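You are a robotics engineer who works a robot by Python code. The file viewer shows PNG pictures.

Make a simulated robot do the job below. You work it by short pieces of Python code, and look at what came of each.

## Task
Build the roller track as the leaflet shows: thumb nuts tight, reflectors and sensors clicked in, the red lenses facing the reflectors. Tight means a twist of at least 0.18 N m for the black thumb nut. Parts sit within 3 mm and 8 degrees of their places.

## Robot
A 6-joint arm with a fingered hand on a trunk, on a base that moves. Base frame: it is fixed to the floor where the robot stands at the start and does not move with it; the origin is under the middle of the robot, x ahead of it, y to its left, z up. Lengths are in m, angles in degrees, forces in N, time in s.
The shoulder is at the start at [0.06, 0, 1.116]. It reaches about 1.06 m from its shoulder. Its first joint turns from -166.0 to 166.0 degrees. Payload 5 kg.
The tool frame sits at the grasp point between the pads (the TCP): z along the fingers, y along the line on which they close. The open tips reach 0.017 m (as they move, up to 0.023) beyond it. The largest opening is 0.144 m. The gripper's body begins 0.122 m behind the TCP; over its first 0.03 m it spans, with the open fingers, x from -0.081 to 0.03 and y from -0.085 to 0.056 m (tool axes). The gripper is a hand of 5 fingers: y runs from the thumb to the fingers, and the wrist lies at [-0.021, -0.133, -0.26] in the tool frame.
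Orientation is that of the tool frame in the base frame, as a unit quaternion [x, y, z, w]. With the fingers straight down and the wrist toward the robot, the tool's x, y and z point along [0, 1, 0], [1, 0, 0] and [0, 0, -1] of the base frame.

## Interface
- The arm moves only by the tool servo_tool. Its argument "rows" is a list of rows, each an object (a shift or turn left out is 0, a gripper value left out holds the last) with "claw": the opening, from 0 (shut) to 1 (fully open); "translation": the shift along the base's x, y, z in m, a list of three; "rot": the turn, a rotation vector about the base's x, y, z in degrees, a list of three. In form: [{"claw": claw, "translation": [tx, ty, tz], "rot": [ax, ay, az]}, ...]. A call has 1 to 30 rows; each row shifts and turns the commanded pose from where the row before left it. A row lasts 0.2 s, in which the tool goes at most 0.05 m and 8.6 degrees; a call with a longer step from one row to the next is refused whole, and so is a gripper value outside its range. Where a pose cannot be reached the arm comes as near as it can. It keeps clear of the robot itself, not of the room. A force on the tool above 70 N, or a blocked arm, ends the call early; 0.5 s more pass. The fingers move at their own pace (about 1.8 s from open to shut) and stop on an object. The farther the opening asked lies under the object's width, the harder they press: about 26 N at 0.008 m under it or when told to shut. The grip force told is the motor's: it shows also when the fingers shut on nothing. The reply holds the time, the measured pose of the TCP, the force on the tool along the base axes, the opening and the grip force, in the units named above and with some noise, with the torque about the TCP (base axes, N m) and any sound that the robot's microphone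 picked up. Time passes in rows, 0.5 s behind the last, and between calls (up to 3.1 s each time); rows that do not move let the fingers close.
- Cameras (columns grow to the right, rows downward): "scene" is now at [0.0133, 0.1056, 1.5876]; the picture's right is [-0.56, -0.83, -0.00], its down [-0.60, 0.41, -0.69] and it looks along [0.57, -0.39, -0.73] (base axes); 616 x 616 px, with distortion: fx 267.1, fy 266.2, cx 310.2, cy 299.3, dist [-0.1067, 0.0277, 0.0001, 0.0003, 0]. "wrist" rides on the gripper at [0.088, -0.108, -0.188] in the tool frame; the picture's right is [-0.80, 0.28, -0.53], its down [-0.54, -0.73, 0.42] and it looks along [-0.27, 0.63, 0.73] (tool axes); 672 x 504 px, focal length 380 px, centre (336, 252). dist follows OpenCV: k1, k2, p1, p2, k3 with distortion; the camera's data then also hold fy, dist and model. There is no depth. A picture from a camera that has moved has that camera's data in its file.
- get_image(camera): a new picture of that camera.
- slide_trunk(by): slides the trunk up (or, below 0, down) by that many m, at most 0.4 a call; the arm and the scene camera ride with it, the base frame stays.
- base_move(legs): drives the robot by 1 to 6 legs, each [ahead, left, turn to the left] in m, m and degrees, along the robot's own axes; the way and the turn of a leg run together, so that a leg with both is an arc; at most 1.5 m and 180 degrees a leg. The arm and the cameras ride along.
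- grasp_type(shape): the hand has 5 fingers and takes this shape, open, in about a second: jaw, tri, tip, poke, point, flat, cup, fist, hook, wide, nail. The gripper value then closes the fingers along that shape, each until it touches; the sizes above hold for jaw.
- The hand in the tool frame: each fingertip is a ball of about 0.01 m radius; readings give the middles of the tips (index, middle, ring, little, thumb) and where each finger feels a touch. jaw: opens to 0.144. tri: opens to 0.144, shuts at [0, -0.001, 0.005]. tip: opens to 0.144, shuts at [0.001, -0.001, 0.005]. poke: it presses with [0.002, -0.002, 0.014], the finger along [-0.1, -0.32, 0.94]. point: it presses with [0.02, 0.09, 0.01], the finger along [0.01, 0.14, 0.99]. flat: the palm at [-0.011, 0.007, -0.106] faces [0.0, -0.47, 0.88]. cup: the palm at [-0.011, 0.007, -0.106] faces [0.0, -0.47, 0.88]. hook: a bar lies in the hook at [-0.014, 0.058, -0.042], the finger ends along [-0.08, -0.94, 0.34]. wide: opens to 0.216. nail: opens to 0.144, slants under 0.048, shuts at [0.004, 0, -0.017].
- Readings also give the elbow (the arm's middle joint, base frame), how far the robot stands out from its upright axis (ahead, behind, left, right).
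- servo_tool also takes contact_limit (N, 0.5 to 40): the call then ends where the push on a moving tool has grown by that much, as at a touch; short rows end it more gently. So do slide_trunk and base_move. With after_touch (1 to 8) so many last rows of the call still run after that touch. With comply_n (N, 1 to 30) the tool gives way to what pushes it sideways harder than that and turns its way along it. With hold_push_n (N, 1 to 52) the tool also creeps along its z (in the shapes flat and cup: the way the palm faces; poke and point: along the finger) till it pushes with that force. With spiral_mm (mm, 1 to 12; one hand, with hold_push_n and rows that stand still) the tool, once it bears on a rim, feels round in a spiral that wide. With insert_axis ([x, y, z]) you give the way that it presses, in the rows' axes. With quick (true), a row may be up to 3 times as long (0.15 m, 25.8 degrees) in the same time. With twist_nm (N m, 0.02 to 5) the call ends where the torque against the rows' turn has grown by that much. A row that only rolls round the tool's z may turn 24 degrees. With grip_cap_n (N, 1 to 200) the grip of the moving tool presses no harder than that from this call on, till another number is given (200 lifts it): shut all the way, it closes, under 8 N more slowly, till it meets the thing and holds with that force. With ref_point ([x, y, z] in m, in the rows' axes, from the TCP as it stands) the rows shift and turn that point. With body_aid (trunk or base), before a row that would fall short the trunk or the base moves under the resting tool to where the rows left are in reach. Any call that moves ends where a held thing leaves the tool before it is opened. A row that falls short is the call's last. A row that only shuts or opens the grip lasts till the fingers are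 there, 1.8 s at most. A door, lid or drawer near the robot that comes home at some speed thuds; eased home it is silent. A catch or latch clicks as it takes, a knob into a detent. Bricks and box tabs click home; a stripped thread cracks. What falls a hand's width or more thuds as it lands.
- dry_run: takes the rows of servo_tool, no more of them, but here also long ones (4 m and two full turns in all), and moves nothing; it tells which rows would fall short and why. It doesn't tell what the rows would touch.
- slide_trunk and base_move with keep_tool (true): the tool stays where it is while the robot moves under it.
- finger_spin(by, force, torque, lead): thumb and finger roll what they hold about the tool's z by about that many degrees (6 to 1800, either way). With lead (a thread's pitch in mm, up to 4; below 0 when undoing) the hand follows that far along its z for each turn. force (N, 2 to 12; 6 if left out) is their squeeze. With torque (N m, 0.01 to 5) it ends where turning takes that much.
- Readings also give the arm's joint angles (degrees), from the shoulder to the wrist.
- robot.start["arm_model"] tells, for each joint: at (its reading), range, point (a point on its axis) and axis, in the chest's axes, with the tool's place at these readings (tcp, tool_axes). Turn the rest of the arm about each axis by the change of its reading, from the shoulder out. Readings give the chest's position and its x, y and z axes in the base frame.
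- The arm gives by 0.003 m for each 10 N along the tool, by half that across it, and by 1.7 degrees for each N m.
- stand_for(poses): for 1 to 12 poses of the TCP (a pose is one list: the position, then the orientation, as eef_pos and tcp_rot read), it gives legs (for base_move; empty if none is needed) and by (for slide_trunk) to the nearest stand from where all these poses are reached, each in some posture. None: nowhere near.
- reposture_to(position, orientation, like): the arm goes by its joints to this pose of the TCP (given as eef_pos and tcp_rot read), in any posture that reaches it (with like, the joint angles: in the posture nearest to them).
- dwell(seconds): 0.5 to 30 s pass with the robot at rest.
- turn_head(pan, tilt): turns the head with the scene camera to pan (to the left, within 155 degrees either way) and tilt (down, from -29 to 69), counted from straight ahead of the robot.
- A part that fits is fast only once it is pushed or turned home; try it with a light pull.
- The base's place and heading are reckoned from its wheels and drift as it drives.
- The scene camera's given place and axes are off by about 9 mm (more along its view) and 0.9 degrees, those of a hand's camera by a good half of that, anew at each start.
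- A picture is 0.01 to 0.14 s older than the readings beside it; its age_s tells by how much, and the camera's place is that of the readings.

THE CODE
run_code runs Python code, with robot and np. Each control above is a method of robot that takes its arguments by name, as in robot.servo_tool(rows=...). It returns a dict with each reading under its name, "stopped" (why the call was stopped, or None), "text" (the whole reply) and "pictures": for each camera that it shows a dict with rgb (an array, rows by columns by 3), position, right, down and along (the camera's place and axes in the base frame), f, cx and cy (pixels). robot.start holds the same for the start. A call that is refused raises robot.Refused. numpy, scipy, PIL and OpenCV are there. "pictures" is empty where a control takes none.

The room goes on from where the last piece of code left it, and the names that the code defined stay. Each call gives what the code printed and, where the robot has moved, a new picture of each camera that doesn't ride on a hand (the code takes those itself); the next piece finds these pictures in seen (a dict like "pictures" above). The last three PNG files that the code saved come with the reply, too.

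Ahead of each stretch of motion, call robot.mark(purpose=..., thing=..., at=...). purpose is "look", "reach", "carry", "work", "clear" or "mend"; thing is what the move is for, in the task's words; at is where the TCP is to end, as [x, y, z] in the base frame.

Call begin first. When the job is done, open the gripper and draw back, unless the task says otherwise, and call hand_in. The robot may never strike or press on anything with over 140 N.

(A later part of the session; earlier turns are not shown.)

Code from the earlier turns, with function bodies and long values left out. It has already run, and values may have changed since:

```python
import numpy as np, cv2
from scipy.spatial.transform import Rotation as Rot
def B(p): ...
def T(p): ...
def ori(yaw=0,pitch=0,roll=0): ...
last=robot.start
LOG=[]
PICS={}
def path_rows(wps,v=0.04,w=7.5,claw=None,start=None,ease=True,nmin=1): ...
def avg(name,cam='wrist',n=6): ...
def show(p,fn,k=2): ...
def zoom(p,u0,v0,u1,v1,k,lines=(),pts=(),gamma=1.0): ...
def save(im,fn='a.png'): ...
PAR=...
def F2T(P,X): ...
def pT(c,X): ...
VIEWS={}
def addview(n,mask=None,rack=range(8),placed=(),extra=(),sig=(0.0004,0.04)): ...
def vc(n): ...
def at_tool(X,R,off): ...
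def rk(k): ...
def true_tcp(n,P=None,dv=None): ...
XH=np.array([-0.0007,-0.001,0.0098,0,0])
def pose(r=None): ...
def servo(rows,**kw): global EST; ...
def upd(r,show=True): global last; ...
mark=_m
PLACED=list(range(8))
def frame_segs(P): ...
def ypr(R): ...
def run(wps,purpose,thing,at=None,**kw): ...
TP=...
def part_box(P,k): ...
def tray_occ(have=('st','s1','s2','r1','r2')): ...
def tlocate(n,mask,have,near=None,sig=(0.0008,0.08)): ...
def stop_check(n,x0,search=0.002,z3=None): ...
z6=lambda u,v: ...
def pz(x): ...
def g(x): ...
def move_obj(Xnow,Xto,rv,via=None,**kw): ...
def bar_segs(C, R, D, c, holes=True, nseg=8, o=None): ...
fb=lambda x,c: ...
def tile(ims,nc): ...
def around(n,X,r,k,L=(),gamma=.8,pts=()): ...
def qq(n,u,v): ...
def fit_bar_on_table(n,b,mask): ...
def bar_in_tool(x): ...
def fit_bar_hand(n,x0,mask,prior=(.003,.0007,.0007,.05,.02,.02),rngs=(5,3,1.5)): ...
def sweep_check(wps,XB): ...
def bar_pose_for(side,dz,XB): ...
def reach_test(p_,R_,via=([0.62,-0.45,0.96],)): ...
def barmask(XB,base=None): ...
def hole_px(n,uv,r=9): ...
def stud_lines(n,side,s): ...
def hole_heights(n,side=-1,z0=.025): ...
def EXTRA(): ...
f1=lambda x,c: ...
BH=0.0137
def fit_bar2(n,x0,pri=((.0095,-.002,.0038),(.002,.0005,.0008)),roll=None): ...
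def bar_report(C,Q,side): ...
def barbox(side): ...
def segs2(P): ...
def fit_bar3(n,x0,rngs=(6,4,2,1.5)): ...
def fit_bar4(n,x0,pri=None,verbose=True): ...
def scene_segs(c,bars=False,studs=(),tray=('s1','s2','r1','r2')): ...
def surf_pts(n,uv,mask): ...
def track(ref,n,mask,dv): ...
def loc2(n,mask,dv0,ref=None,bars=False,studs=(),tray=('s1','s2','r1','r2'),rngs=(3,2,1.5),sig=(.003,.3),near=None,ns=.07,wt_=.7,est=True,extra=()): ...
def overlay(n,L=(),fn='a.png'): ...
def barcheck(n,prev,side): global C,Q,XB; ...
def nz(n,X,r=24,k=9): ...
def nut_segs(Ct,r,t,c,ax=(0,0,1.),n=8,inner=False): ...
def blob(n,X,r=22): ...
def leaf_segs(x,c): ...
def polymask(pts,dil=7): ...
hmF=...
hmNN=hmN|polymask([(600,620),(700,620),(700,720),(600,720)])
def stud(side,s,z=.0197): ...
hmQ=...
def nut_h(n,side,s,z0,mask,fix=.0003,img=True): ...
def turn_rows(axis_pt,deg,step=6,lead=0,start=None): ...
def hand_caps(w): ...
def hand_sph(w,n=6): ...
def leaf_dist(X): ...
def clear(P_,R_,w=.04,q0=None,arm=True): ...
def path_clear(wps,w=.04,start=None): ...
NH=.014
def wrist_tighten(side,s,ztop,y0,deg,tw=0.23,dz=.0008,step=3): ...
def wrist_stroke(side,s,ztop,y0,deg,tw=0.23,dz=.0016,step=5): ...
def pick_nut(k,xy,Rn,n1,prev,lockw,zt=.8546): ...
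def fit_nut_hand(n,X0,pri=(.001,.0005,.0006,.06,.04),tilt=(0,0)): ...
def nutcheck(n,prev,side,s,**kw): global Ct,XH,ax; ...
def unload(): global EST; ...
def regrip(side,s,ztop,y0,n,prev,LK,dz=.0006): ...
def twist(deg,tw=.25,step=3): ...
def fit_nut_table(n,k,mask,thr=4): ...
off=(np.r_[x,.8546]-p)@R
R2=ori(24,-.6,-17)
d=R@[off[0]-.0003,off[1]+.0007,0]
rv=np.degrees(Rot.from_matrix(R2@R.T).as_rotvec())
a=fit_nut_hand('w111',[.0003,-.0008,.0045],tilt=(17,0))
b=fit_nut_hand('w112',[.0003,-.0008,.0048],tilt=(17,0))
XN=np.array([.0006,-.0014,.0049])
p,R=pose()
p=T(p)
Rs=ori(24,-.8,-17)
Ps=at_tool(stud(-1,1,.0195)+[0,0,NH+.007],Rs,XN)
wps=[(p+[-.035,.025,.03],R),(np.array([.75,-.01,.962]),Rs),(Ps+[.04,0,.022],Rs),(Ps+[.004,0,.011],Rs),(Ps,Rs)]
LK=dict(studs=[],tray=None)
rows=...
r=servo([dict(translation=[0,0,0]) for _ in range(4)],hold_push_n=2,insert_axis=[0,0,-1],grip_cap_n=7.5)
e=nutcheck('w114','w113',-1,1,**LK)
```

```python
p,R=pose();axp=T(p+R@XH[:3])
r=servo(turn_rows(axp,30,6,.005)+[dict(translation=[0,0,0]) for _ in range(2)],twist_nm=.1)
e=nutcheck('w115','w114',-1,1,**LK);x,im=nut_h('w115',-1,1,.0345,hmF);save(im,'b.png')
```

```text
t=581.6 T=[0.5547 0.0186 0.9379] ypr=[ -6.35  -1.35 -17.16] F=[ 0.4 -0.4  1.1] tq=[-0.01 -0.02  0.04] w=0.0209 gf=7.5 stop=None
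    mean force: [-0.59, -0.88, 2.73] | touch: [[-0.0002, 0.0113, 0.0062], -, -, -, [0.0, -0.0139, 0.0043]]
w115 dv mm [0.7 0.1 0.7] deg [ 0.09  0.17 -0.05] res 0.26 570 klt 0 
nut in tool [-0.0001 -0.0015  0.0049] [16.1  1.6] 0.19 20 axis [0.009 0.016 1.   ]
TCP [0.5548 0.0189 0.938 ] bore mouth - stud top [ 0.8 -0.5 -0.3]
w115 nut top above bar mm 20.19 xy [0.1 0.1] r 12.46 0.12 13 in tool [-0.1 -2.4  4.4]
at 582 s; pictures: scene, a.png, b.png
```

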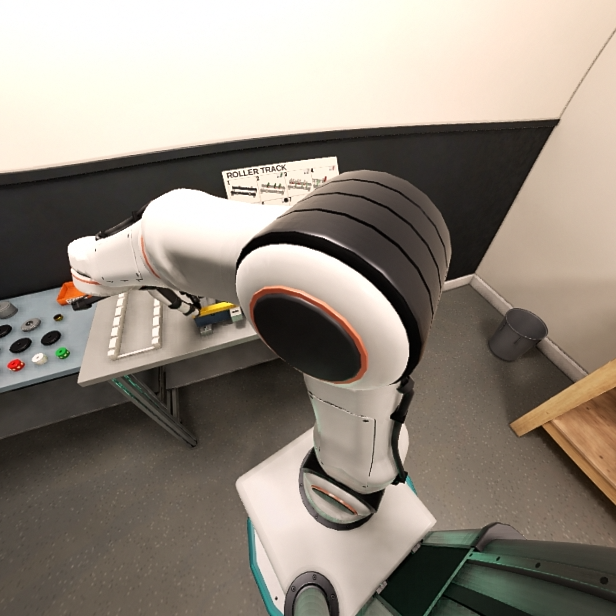

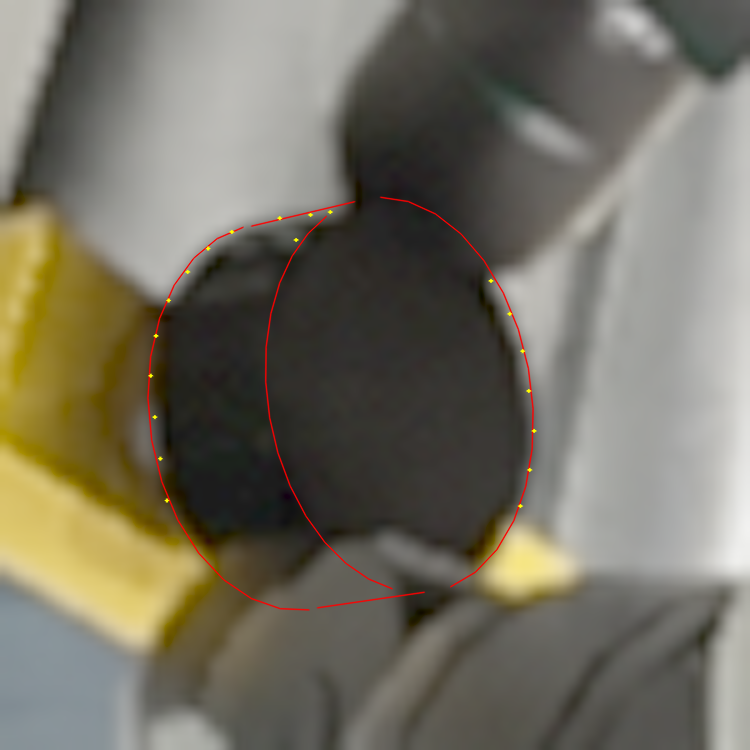

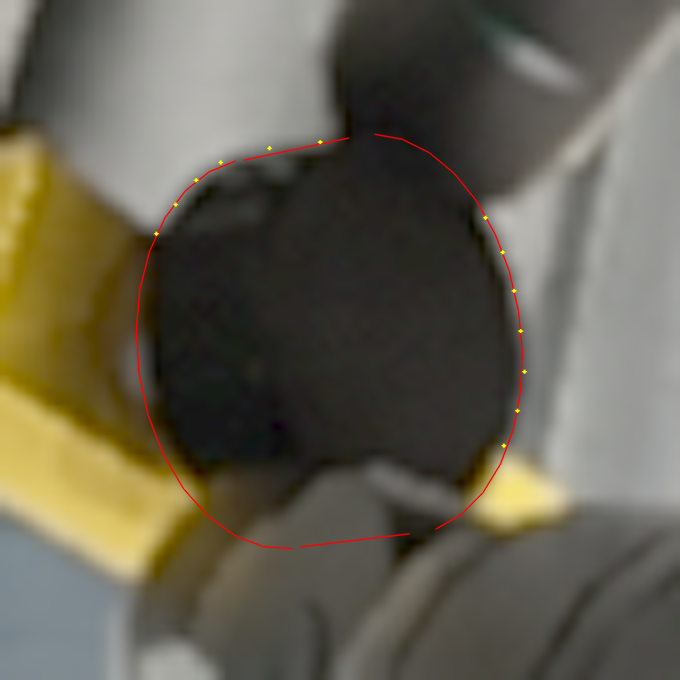

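```python
unload()
Xn=stud(-1,1,.0343);Rg=ori(15,0,0);Pg=at_tool(Xn,Rg,[.0003,-.0008,.001])
mark('work','black thumb nut',Pg)
r=servo([dict(claw=.235)]+path_rows([(Pg,Rg)],w=7,ease=False)+[dict(translation=[0,0,0])])
avg('w116');loc2('w116',hmNN,VIEWS['w115']['dv'],bars=True,near=stud(-1,1),rngs=(4,2.5,1.5),**LK);x,im=nut_h('w116',-1,1,.0345,hmQ);save(im,'a.png')
```

```text
t=584.1 T=[0.5524 0.0156 0.9346] ypr=[15.03 -0.05  0.04] F=[0.6 0.1 0.3] tq=[ 0.05 -0.01  0.  ] w=0.0327 gf=0.0 stop=None
w116 dv mm [ 1.7 -0.1  0.6] deg [0.19 0.22 0.11] res 0.24 624 klt 0 
w116 nut top above bar mm 20.3 xy [-0. -0.] r 12.48 0.19 17 in tool [ 1.6 -0.8  0.6]
at 584 s; pictures: scene, a.png
```

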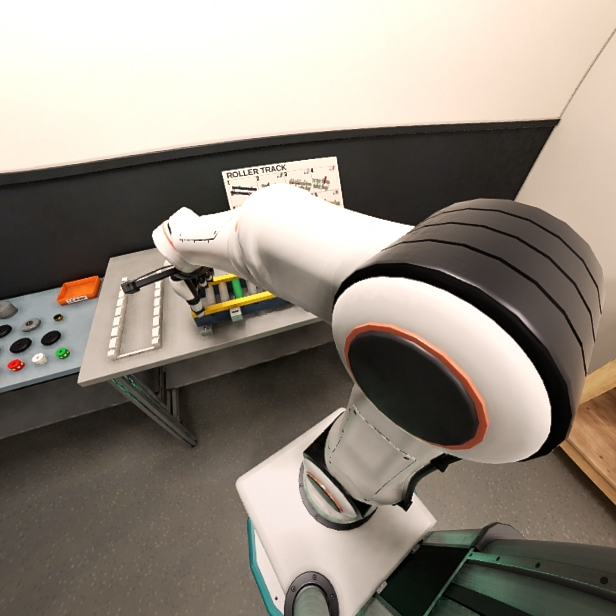

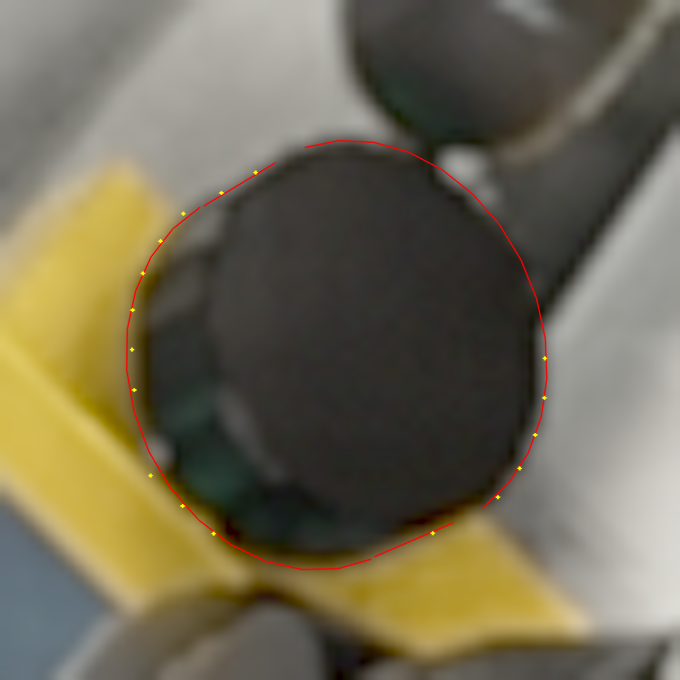

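```python
p,R=pose();r=servo([dict(translation=list(R@[.0013,0,0]))])
r=upd(robot.finger_spin(by=765,force=7,torque=0.06,lead=1.45));EST=None
avg('w117');loc2('w117',hmNN,VIEWS['w116']['dv'],bars=True,near=stud(-1,1),**LK);x,im=nut_h('w117',-1,1,.031,hmQ);save(im,'a.png')
if not r['stopped'] and .016<x[2]-BH<.0185:
    r=upd(robot.finger_spin(by=630,force=10,torque=0.075,lead=1.1));EST=None
    avg('w118');loc2('w118',hmNN,VIEWS['w117']['dv'],bars=True,near=stud(-1,1),**LK);x,im=nut_h('w118',-1,1,.0293,hmQ);save(im,'a.png')
```

```text
t=584.8 T=[0.5525 0.0179 0.934 ] ypr=[15.1   0.01 -0.07] F=[-0.9 -0.4 -0.2] tq=[-0.06  0.   -0.02] w=0.0327 gf=0.0 stop=None
t=621.1 T=[0.5509 0.0176 0.9304] ypr=[15.12  0.02  0.01] F=[ 1.2 -0.1  0.3] tq=[-0.01  0.03  0.02] w=0.0306 gf=0.0 stop=None
    mean force: [1.63, 0.12, -0.08] | fingers rolled: 765.0 | strokes: 17
w117 dv mm [ 2.7 -0.6  1.2] deg [0.08 0.2  0.04] res 0.27 609 klt 0 
w117 nut top above bar mm 17.72 xy [0.  0.1] r 12.44 0.22 18 in tool [ 0.6 -0.5 -0.4]
t=647.7 T=[0.5521 0.0176 0.9289] ypr=[15.03  0.   -0.06] F=[0.2 0.8 0.1] tq=[-0.01 -0.01  0.04] w=0.0319 gf=0.0 stop=the twist at the wrist rose to the torque asked for
    mean force: [-0.88, 0.15, 0.09] | fingers rolled: 522.0 | strokes: 12 | stopped: the twist at the wrist rose to the torque asked for
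w118 dv mm [ 1.2 -0.7  1.3] deg [0.12 0.2  0.14] res 0.26 603 klt 0 
w118 nut top above bar mm 15.78 xy [0.  0.1] r 12.44 0.09 18 in tool [ 0.3 -0.4  0.2]
at 648 s; pictures: scene, a.png
```

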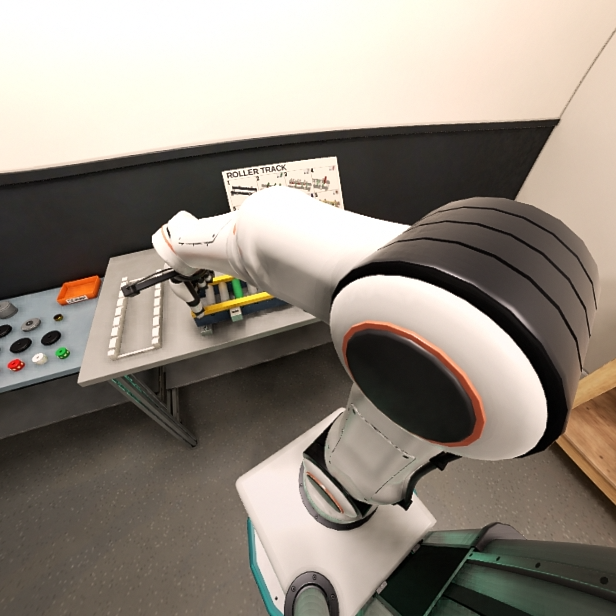

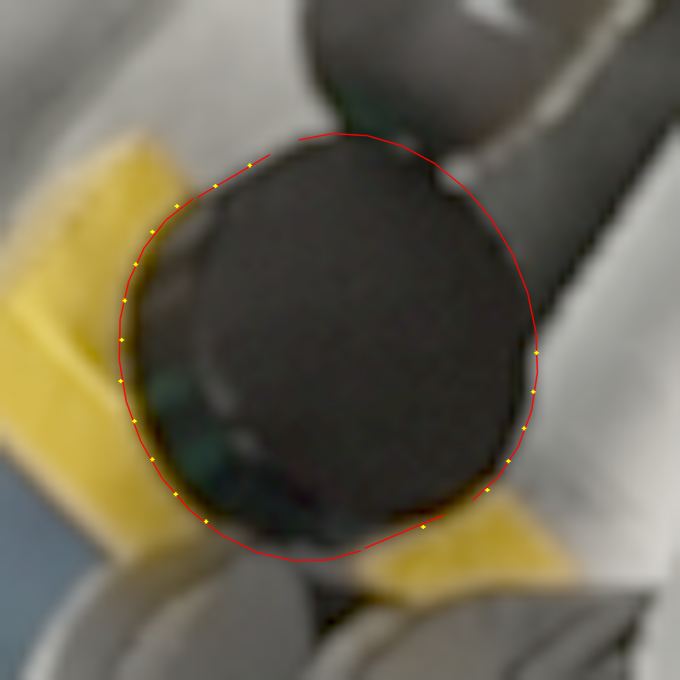

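```python
r=servo([dict(claw=0.0)],grip_cap_n=8)
r=servo([dict(translation=[0,0,0]) for _ in range(2)],grip_cap_n=20);print(r['fingertips'][0],r['fingertips'][4])
if abs(r['fingertips'][0][0])<.003 and abs(r['torque'][2])<.13: r=twist(51)
```

```text
t=649.0 T=[0.5524 0.0174 0.9285] ypr=[15.04 -0.01 -0.08] F=[ 0.2 -0.   0.7] tq=[ 0.01 -0.02 -0.02] w=0.0232 gf=8.0 stop=None
    mean force: [0.15, -0.14, 0.12] | touch: [[-0.0003, 0.0128, 0.005], -, -, -, [0.0012, -0.012, 0.0042]]
t=649.9 T=[0.5522 0.0173 0.9287] ypr=[15.01 -0.05 -0.06] F=[ 0.5 -0.8 -0.4] tq=[-0.01 -0.08 -0.01] w=0.0207 gf=20.0 stop=None
    mean force: [0.22, -0.36, -0.08] | touch: [[0.0004, 0.0136, 0.0062], -, -, -, [0.0012, -0.0114, 0.0038]]
[0.0009, 0.02, 0.006] [0.0004, -0.02, 0.004]
t=652.9 T=[0.5532 0.0203 0.9291] ypr=[-7.53 -0.12  0.37] F=[0.5 3.9 0.5] tq=[ 0.02 -0.01  0.19] w=0.0192 gf=19.6 stop=stopped in row 9: the torque grew by the amount asked; the commanded pose is now the measured one
    touch: [[-0.0012, 0.0126, 0.0054], -, -, -, [0.0021, -0.0116, 0.0038]]
[0.0009, 0.02, 0.006] [0.0036, -0.0206, 0.0035]
at 653 s; pictures: scene
```

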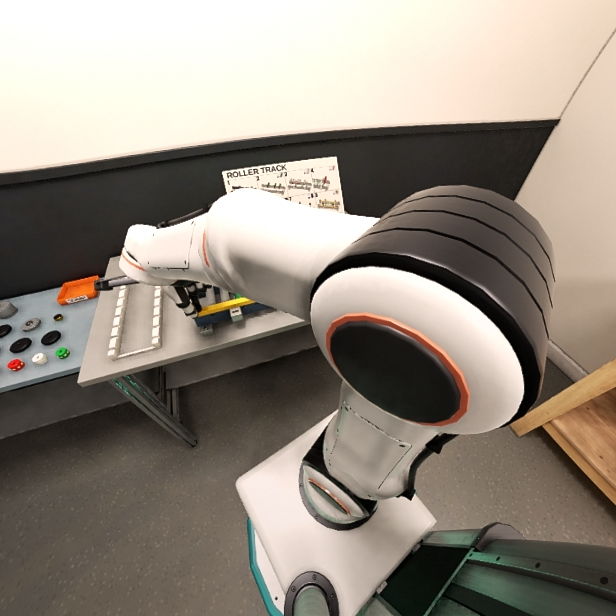

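```python
p,R=pose();axp=T(p+R@[-.001,-.0004,0]);rows=turn_rows(axp,10,2,0)
for q in rows[:3]: q['translation']=list(np.array(q['translation'])+B([0,-.0006,0]))
r=servo(rows,twist_nm=.08);print(r['fingertips'][0],r['fingertips'][4])
print([robot.dwell(seconds=.5)['torque'][2] for _ in range(1)])
```

```text
t=654.4 T=[0.5526 0.0174 0.9297] ypr=[-17.38  -0.18   0.49] F=[0.2 4.8 0. ] tq=[ 0.04 -0.02  0.12] w=0.0194 gf=19.8 stop=None
    touch: [[0.001, 0.0125, 0.0059], -, -, -, [0.0024, -0.0117, 0.0033]]
[0.0009, 0.02, 0.006] [0.0015, -0.0203, 0.0044]
[0.11]
at 655 s; pictures: scene
```

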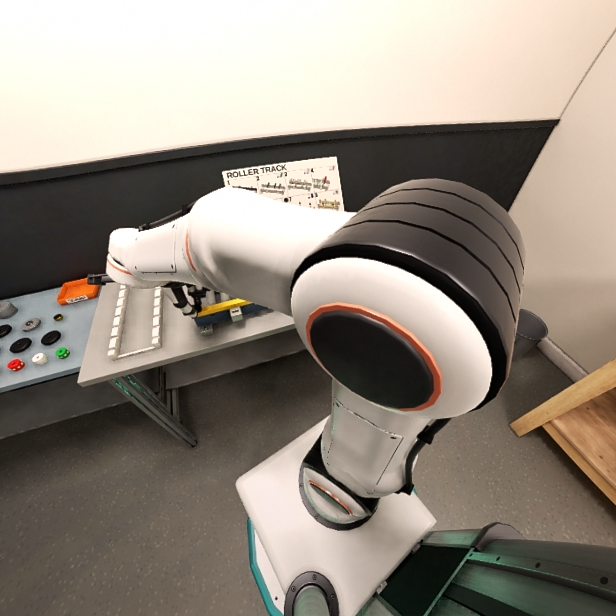

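```python
print([q for l in LOG[-4:] for q in l['text'].split('\n') if 'sound' in q.lower() or 'crack' in q.lower() or 'heard' in q.lower()])
EST=None;avg('w119');loc2('w119',hmNN,VIEWS['w118']['dv'],bars=True,near=stud(-1,1),rngs=(4,2.5,1.5),**LK);x,im=nut_h('w119',-1,1,.0293,hmF)
last['mean force']=last['contact_force']
r=regrip(-1,1,.0295,24,'w120','w118',LK,dz=.0003)
def twist_steps(total,stepdeg=10,goal=.235,tw=.27):
    p,R=pose();axp=T(p+R@[.0006,-.0004,0]);done=0
    while done<total:
        t0=max(last['torque'][2],0)
        r=servo(turn_rows(axp,stepdeg,2.5,0),twist_nm=max(tw-t0,.05));done+=stepdeg;print('     ',r['fingertips'][0],r['fingertips'][4])
        if r['torque'][2]>=goal or np.linalg.norm(r['contact_force'][:2])>6: break
    return r
if abs(r['fingertips'][0][0])<.003 and abs(r['torque'][2])<.13: r=twist_steps(50)
```

```text
[]
w119 dv mm [ 1.5 -0.   1.4] deg [0.13 0.27 0.02] res 0.27 420 klt 0 
w119 nut top above bar mm 15.45 xy [0. 0.] r 12.41 0.13 6 in tool [-0.4 -0.9  1.4]
t=658.1 T=[0.5533 0.0176 0.929 ] ypr=[23.63 -0.4  -0.24] F=[0.8 0.3 0.1] tq=[ 0.01  0.01 -0.01] w=0.0325 gf=0.0 stop=None
w120 dv mm [0.3 0.3 0.3] deg [-0.04  0.15  0.14] res 0.24 630 klt 0 
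w120 nut top above bar mm 15.6 xy [0. 0.] r 12.44 0.21 17 in tool [-0.  -0.9 -0.3]
shift [ 0.0002 -0.0007  0.0006]
t=660.2 T=[0.5525 0.0172 0.93  ] ypr=[23.5  -0.37 -0.29] F=[ 1.8  0.7 -0.2] tq=[ 0.04 -0.05 -0.03] w=0.024 gf=7.8 stop=None
    touch: [[-0.0002, 0.0134, 0.005], -, -, -, [-0.0015, -0.0119, 0.0036]]
t=660.8 T=[0.5524 0.0172 0.9299] ypr=[23.49 -0.38 -0.26] F=[ 0.5  0.6 -0.1] tq=[ 0.    0.   -0.06] w=0.0218 gf=19.8 stop=None
    mean force: [1.13, 0.08, 0.15] | touch: [[0.0002, 0.0145, 0.0052], -, -, -, [-0.0012, -0.0122, 0.0042]]
[0.001, 0.0201, 0.0058] [0.0011, -0.021, 0.0034]
t=662.1 T=[0.552  0.017  0.9298] ypr=[13.77 -0.14 -0.07] F=[0.8 0.4 0.5] tq=[ 0.   -0.04  0.  ] w=0.0208 gf=19.9 stop=None
    touch: [[0.0025, 0.0135, 0.0066], -, -, -, [-0.0012, -0.0129, 0.0039]]
      [0.0021, 0.0183, 0.0063] [-0.0008, -0.021, 0.004]
t=663.2 T=[0.5528 0.0181 0.9294] ypr=[ 3.94 -0.33  0.09] F=[ 1.7  1.5 -0.4] tq=[ 0.02 -0.04  0.14] w=0.0204 gf=19.4 stop=None
    touch: [[0.002, 0.0113, 0.0057], -, -, -, [-0.0021, -0.0131, 0.004]]
      [0.0031, 0.0192, 0.0061] [-0.0029, -0.0205, 0.0042]
t=664.9 T=[0.5529 0.0168 0.9294] ypr=[-5.37 -0.5  -0.05] F=[ 0.8 -0.3  0.3] tq=[ 0.01 -0.06  0.33] w=0.0206 gf=20.2 stop=stopped in row 4: the torque grew by the amount asked; the commanded pose is now the measured one
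    touch: [[-0.0009, 0.0115, 0.0044], -, -, -, [-0.0001, -0.0138, 0.0038]]
      [0.0016, 0.0189, 0.005] [-0.0024, -0.0223, 0.0035]
at 665 s; pictures: scene, a.png
```

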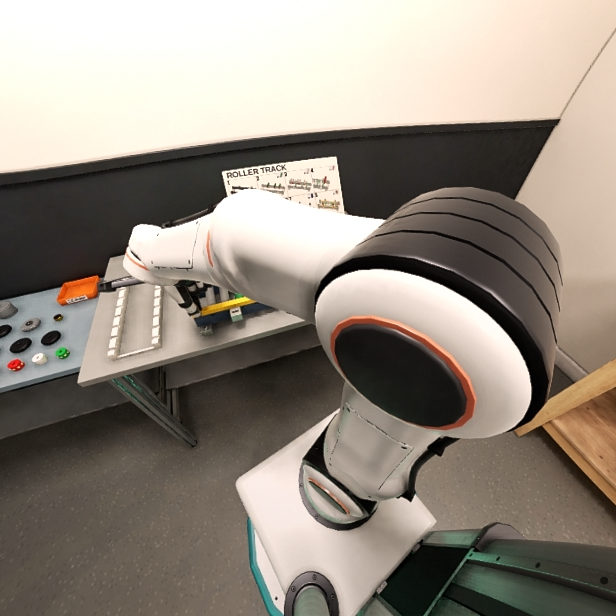

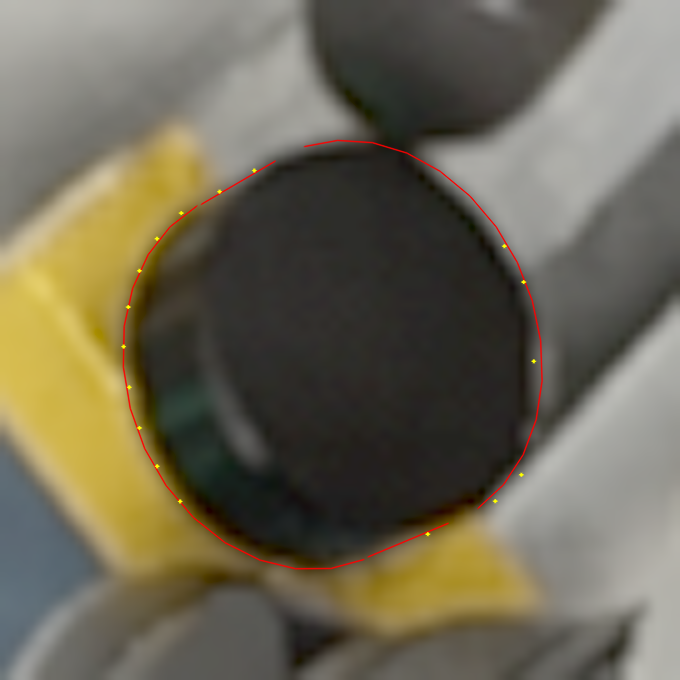

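```python
X=np.array([.685,-.507,.875]);cand=[]
for n in VIEWS:
    if not n.startswith('w'): continue
    c=vc(n);uv=pT(c,X)[0];d=np.linalg.norm(T(c['position'])-X)
    if 40<uv[0]<630 and 40<uv[1]<470 and VIEWS[n]['mask'][int(uv[1]),int(uv[0])]==0 and (X-T(c['position']))@T(c['along'])>0: cand.append((round(d,3),n,uv.round()))
cand.sort();print(cand[:16])
ims=[]
for n in [c_[1] for c_ in cand[:3]]+['w95','w96','w29']:
    im=around(n,X,70,4,gamma=.8);cv2.putText(im,n,(5,25),0,.8,(0,255,0),2);ims.append(im)
save(tile(ims,3),'a.png')
```

```text
[(np.float64(0.233), 'w47', array([286., 443.])), (np.float64(0.265), 'w46', array([261., 449.])), (np.float64(0.375), 'w95', array([461., 449.])), (np.float64(0.381), 'w50', array([290., 147.])), (np.float64(0.39), 'w48', array([285., 147.])), (np.float64(0.39), 'w49', array([284., 157.])), (np.float64(0.414), 'w23', array([292., 145.])), (np.float64(0.418), 'w104', array([350., 174.])), (np.float64(0.422), 'w22', array([278., 156.])), (np.float64(0.424), 'w2', array([238., 418.])), (np.float64(0.439), 'w44', array([312., 110.])), (np.float64(0.443), 'w43', array([307., 118.])), (np.float64(0.452), 'w45', array([301., 128.])), (np.float64(0.485), 'w20', array([306., 118.])), (np.float64(0.492), 'w19', array([297., 128.])), (np.float64(0.528), 'w32', array([303., 119.]))]
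at 665 s; pictures: a.png
```

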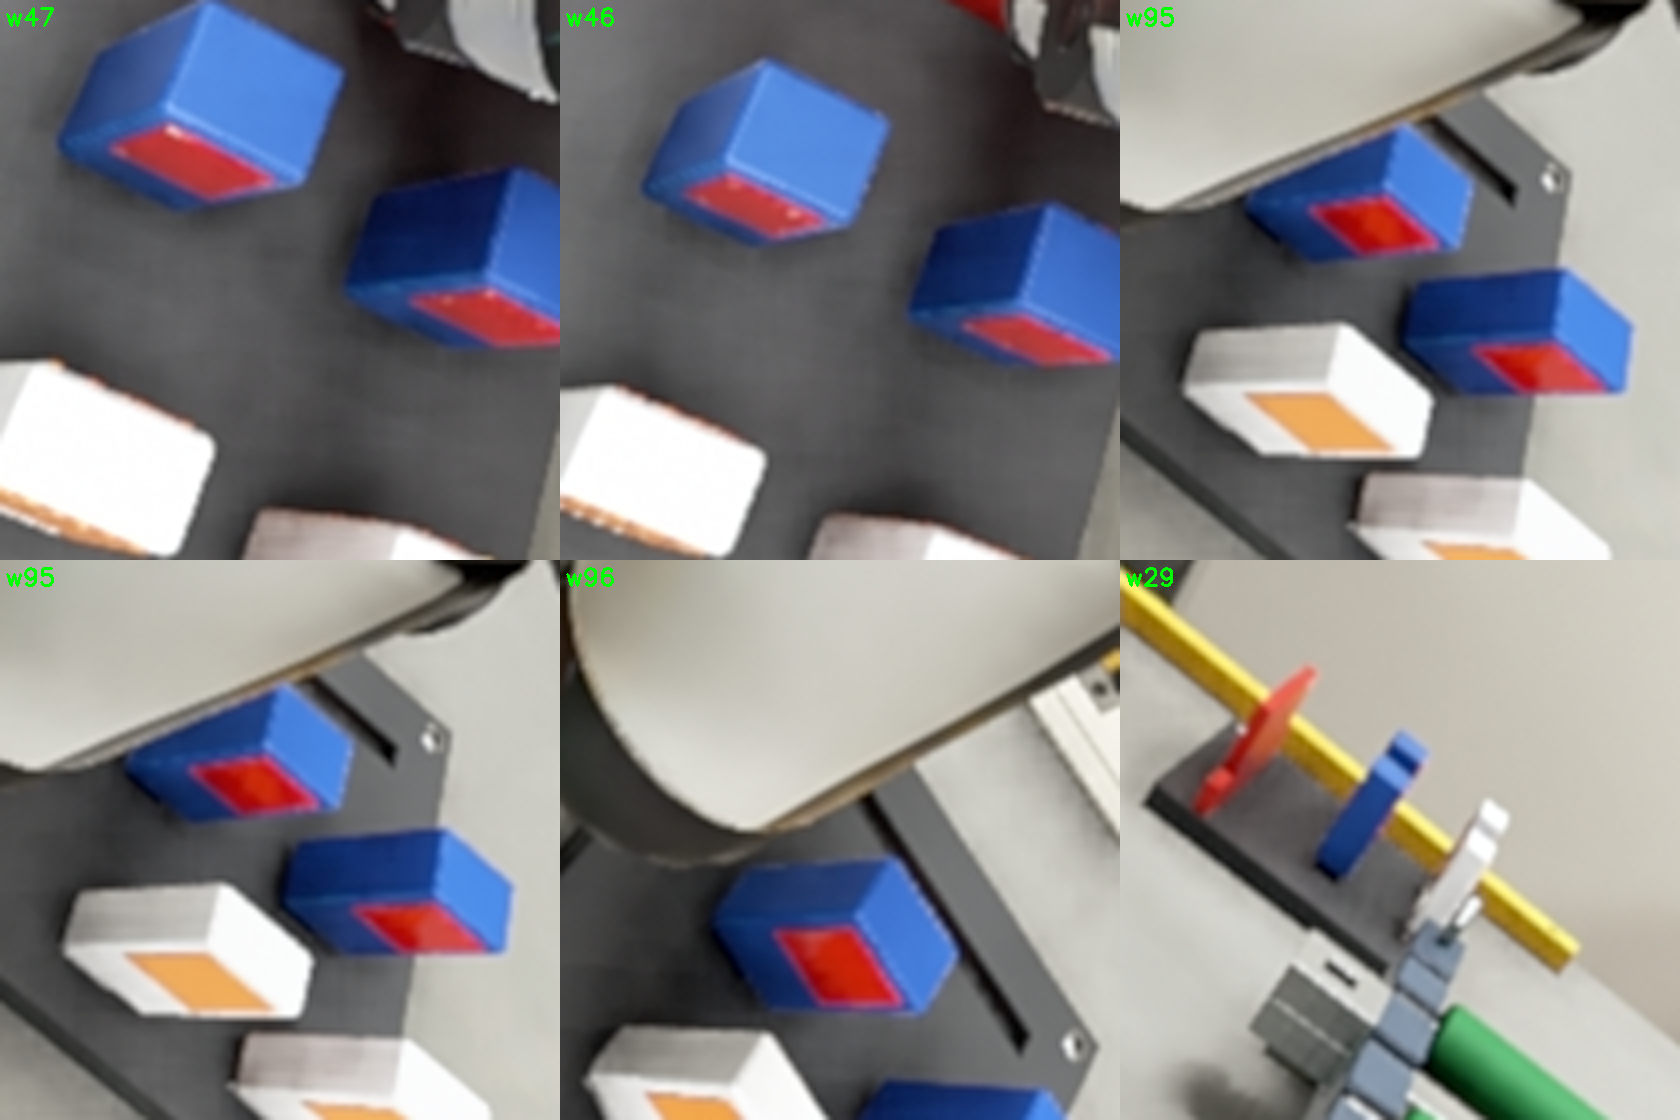

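```python
EST=None;p,R=pose();p=T(p)
def ptop(k): C_,R_,h=part_box(TP,k);return C_+[0,0,h[2]]
Rn=ori(TP['ta'],0,0);Pn=at_tool(ptop('s1'),Rn,[.0003,-.002,-.0015])
wps=[(p+[0,0,.028],R),(p+[.03,-.09,.05],ori(-4,0,0)),(Pn+[-.03,.09,.07],Rn),(Pn+[0,.005,.042],Rn),(Pn+[0,0,.028],Rn,.125)]
wps[2]=wps[2]+(.125,)
print(path_clear(wps,.037))
mark('clear','black thumb nut',p+[0,0,.025])
r=servo([dict(claw=.25),dict(translation=[0,0,.001])])
r=run(wps,'reach','blue sensor',Pn,v=.04,still=1);print(r['fingertips'])
avg('w121');show(PICS['w121'],'b.png')
```

```text
leaflet clearance mm [290, 296, 293, 283, 269, 255, 245, 236, 228, 222, 217, 212, 207, 202, 197, 192, 187, 182, 177, 171, 166, 160, 155, 149, 141, 132, 122, 114, 108, 104]
104
t=666.5 T=[0.5518 0.0163 0.9301] ypr=[-5.89 -0.29  0.04] F=[-0.4 -0.5  0.4] tq=[-0.    0.02  0.03] w=0.0364 gf=0.1 stop=None
t=670.4 T=[ 0.7084 -0.484   0.925 ] ypr=[-0.77  0.07  0.33] F=[ 0.2 -0.9  0.3] tq=[-0.03  0.    0.  ] w=0.0185 gf=0.2 stop=None
[[0.0006, 0.0186, 0.0048], [-0.012, -0.005, -0.0667], [-0.0349, -0.0099, -0.0785], [-0.0501, -0.0112, -0.0882], [-0.0005, -0.0203, 0.004]]
at 670 s; pictures: scene, b.png
```

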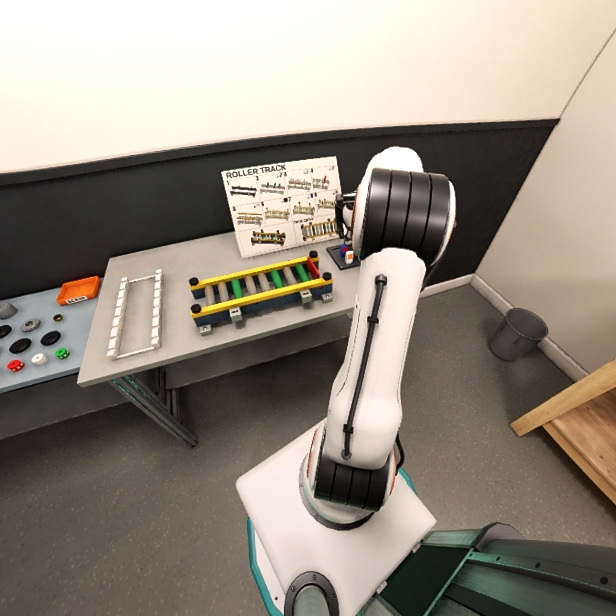

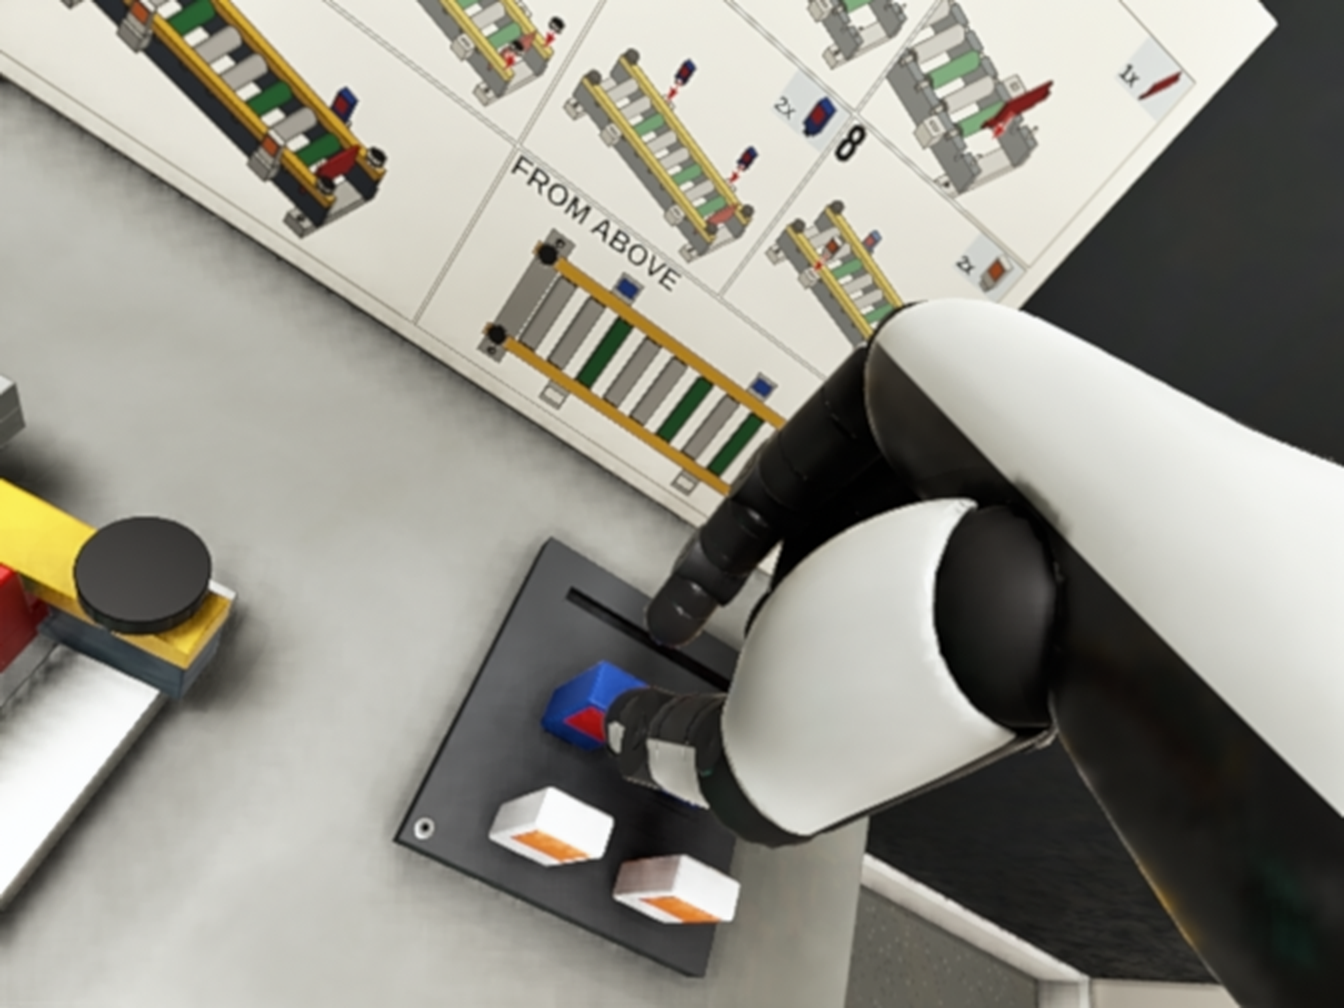

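```python
hmK=polymask([(1344,455),(1200,400),(980,295),(910,298),(865,340),(760,430),(685,530),(642,610),(660,648),(700,640),(745,640),(720,695),(630,684),(600,710),(606,775),(700,812),(780,850),(830,835),(1055,745),(1130,880),(1220,1008),(1344,1008)],5)
HAVE=('s1','s2','r1','r2')
loc2('w121',hmK,[.0015,0,.001,0,.25,.1],bars=True,tray=HAVE,near=ptop('s1'),ns=.05,rngs=(4,2.5,1.5));overlay('w121',fn='b.png')
p,R=pose();print(T(p),ypr(R),Pn-T(p))
assert np.linalg.norm((Pn-T(p))[:2])<.006
rows=path_rows([(Pn+[0,0,.0205],Rn)],v=.004,ease=False)
r=servo(rows+[dict(translation=[0,0,0])])
avg('w122');loc2('w122',hmK,VIEWS['w121']['dv'],bars=True,tray=HAVE,near=ptop('s1'),ns=.05,ref='w121');p,R=pose();d=Pn-T(p);print(d)
if np.linalg.norm(d[:2])<.002:
    r=servo([dict(translation=list(B([d[0],d[1],-.002])))]+[dict(translation=[0,0,(d[2]+.002)/5]) for _ in range(5)],contact_limit=2.5)
    avg('w123');loc2('w123',hmK,VIEWS['w122']['dv'],bars=True,tray=HAVE,near=ptop('s1'),ns=.05,ref='w122');p,R=true_tcp('w123');print('top in tool',(ptop('s1')-p)@R)
    save(zoom(PICS['w123'],230,280,400,450,6,gamma=.7),'a.png')
```

```text
w121 dv mm [1.8 0.5 0.6] deg [-0.01  0.19  0.01] res 0.43 254 klt 0 
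[ 0.7096 -0.4835  0.9252] [-0.754   0.2539  0.3235] [-0.0036  0.0003 -0.0282]
t=672.1 T=[ 0.7039 -0.4817  0.9173] ypr=[-0.21 -0.2  -0.27] F=[-0.5  0.2  0.2] tq=[ 0.   -0.01  0.02] w=0.0185 gf=0.1 stop=None
w122 dv mm [ 1.5 -0.  -0.5] deg [-0.07  0.15 -0.04] res 0.47 258 klt 205 0.05
[ 0.0011 -0.0011 -0.0196]
t=673.6 T=[ 0.705  -0.4821  0.8974] ypr=[-0.14 -0.15 -0.34] F=[-0.   0.4 -0.6] tq=[-0.03  0.   -0.02] w=0.0185 gf=0.0 stop=None
w123 dv mm [ 1.5 -0.2  0.8] deg [-0.01  0.18 -0.13] res 0.53 252 klt 170 0.08
top in tool [-0.0004 -0.0018 -0.0006]
at 674 s; pictures: scene, b.png, a.png
```

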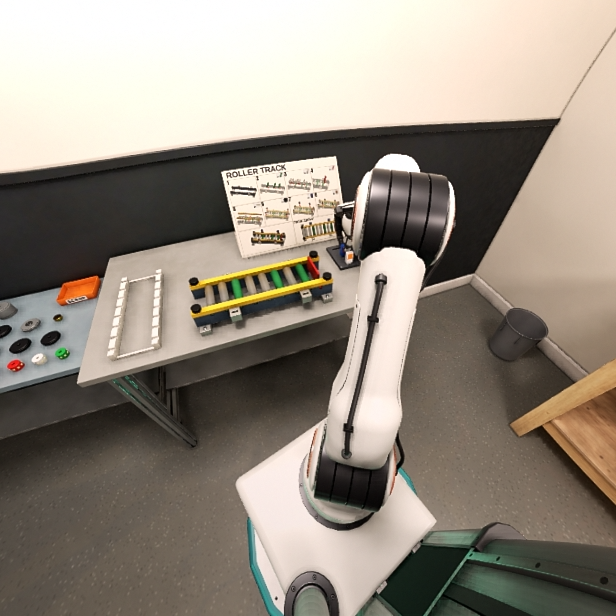

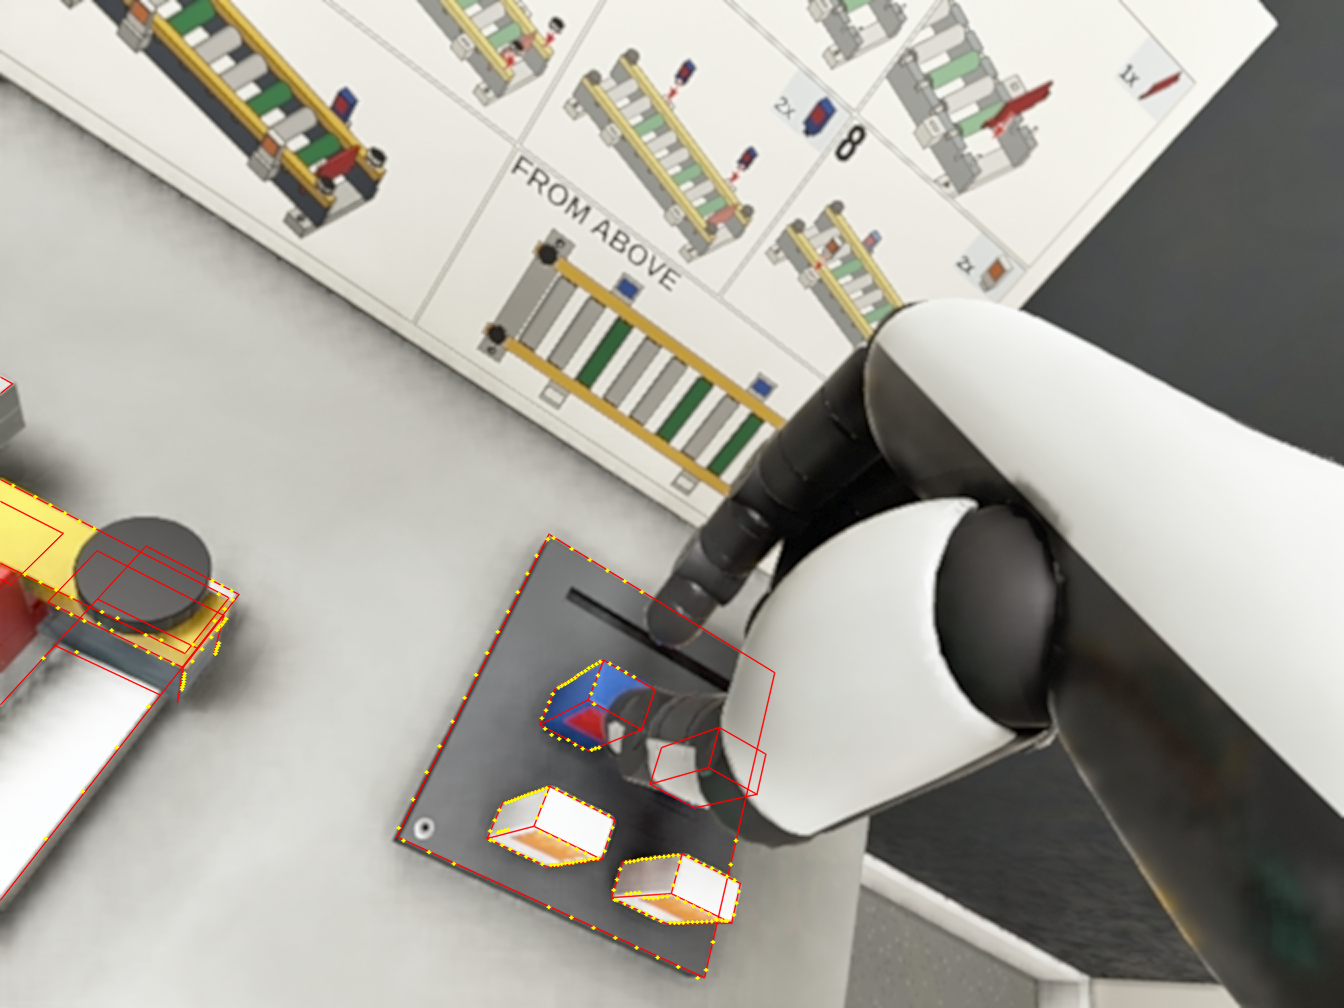

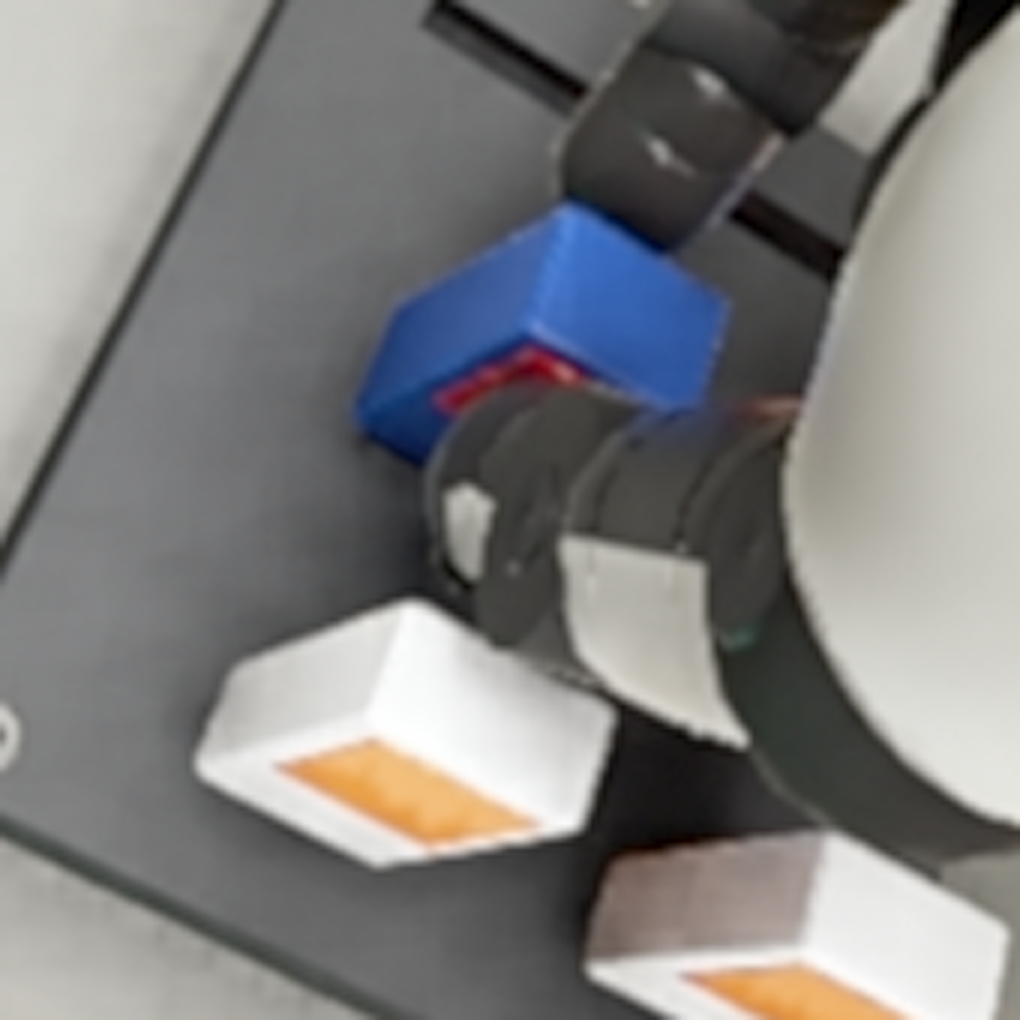

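```python
p,R=pose()
r=servo([dict(translation=list(R@[-.0006,-.0010,.0015])),dict(claw=0.0)],grip_cap_n=12);print(r['fingertips'][0],r['fingertips'][4])
avg('w124')
def sock(side,y,z=0): return F2T(PAR,(side*.0791,y,z))
mark('carry','blue sensor',sock(1,.09,.04))
r=servo([dict(translation=[0,0,z]) for z in(.002,.004,.005,.005,.005,.005)],contact_limit=6);print(r['fingertips'][0],r['fingertips'][4])
avg('w125');save(tile([zoom(PICS[n],240,290,380,420,6,gamma=.7) for n in('w124','w125')],2),'a.png')
```

```text
t=674.9 T=[ 0.7037 -0.4829  0.8966] ypr=[-0.24 -0.14 -0.34] F=[ 0.8 -0.5  0.3] tq=[ 0.01 -0.06 -0.01] w=0.0116 gf=12.1 stop=None
    touch: [[0.0002, 0.009, 0.006], -, -, -, [-0.0002, -0.0073, 0.0044]]
[0.0016, 0.0148, 0.006] [0.0, -0.0174, 0.0045]
t=676.5 T=[ 0.704  -0.4832  0.9224] ypr=[-0.23 -0.13 -0.33] F=[-0.9 -0.5  0.2] tq=[-0.03 -0.01  0.  ] w=0.0117 gf=12.2 stop=None
    touch: [[0.0018, 0.0086, 0.0066], -, -, -, [0.0, -0.0078, 0.0042]]
[0.0016, 0.0148, 0.006] [0.0006, -0.0156, 0.0043]
at 676 s; pictures: scene, a.png
```

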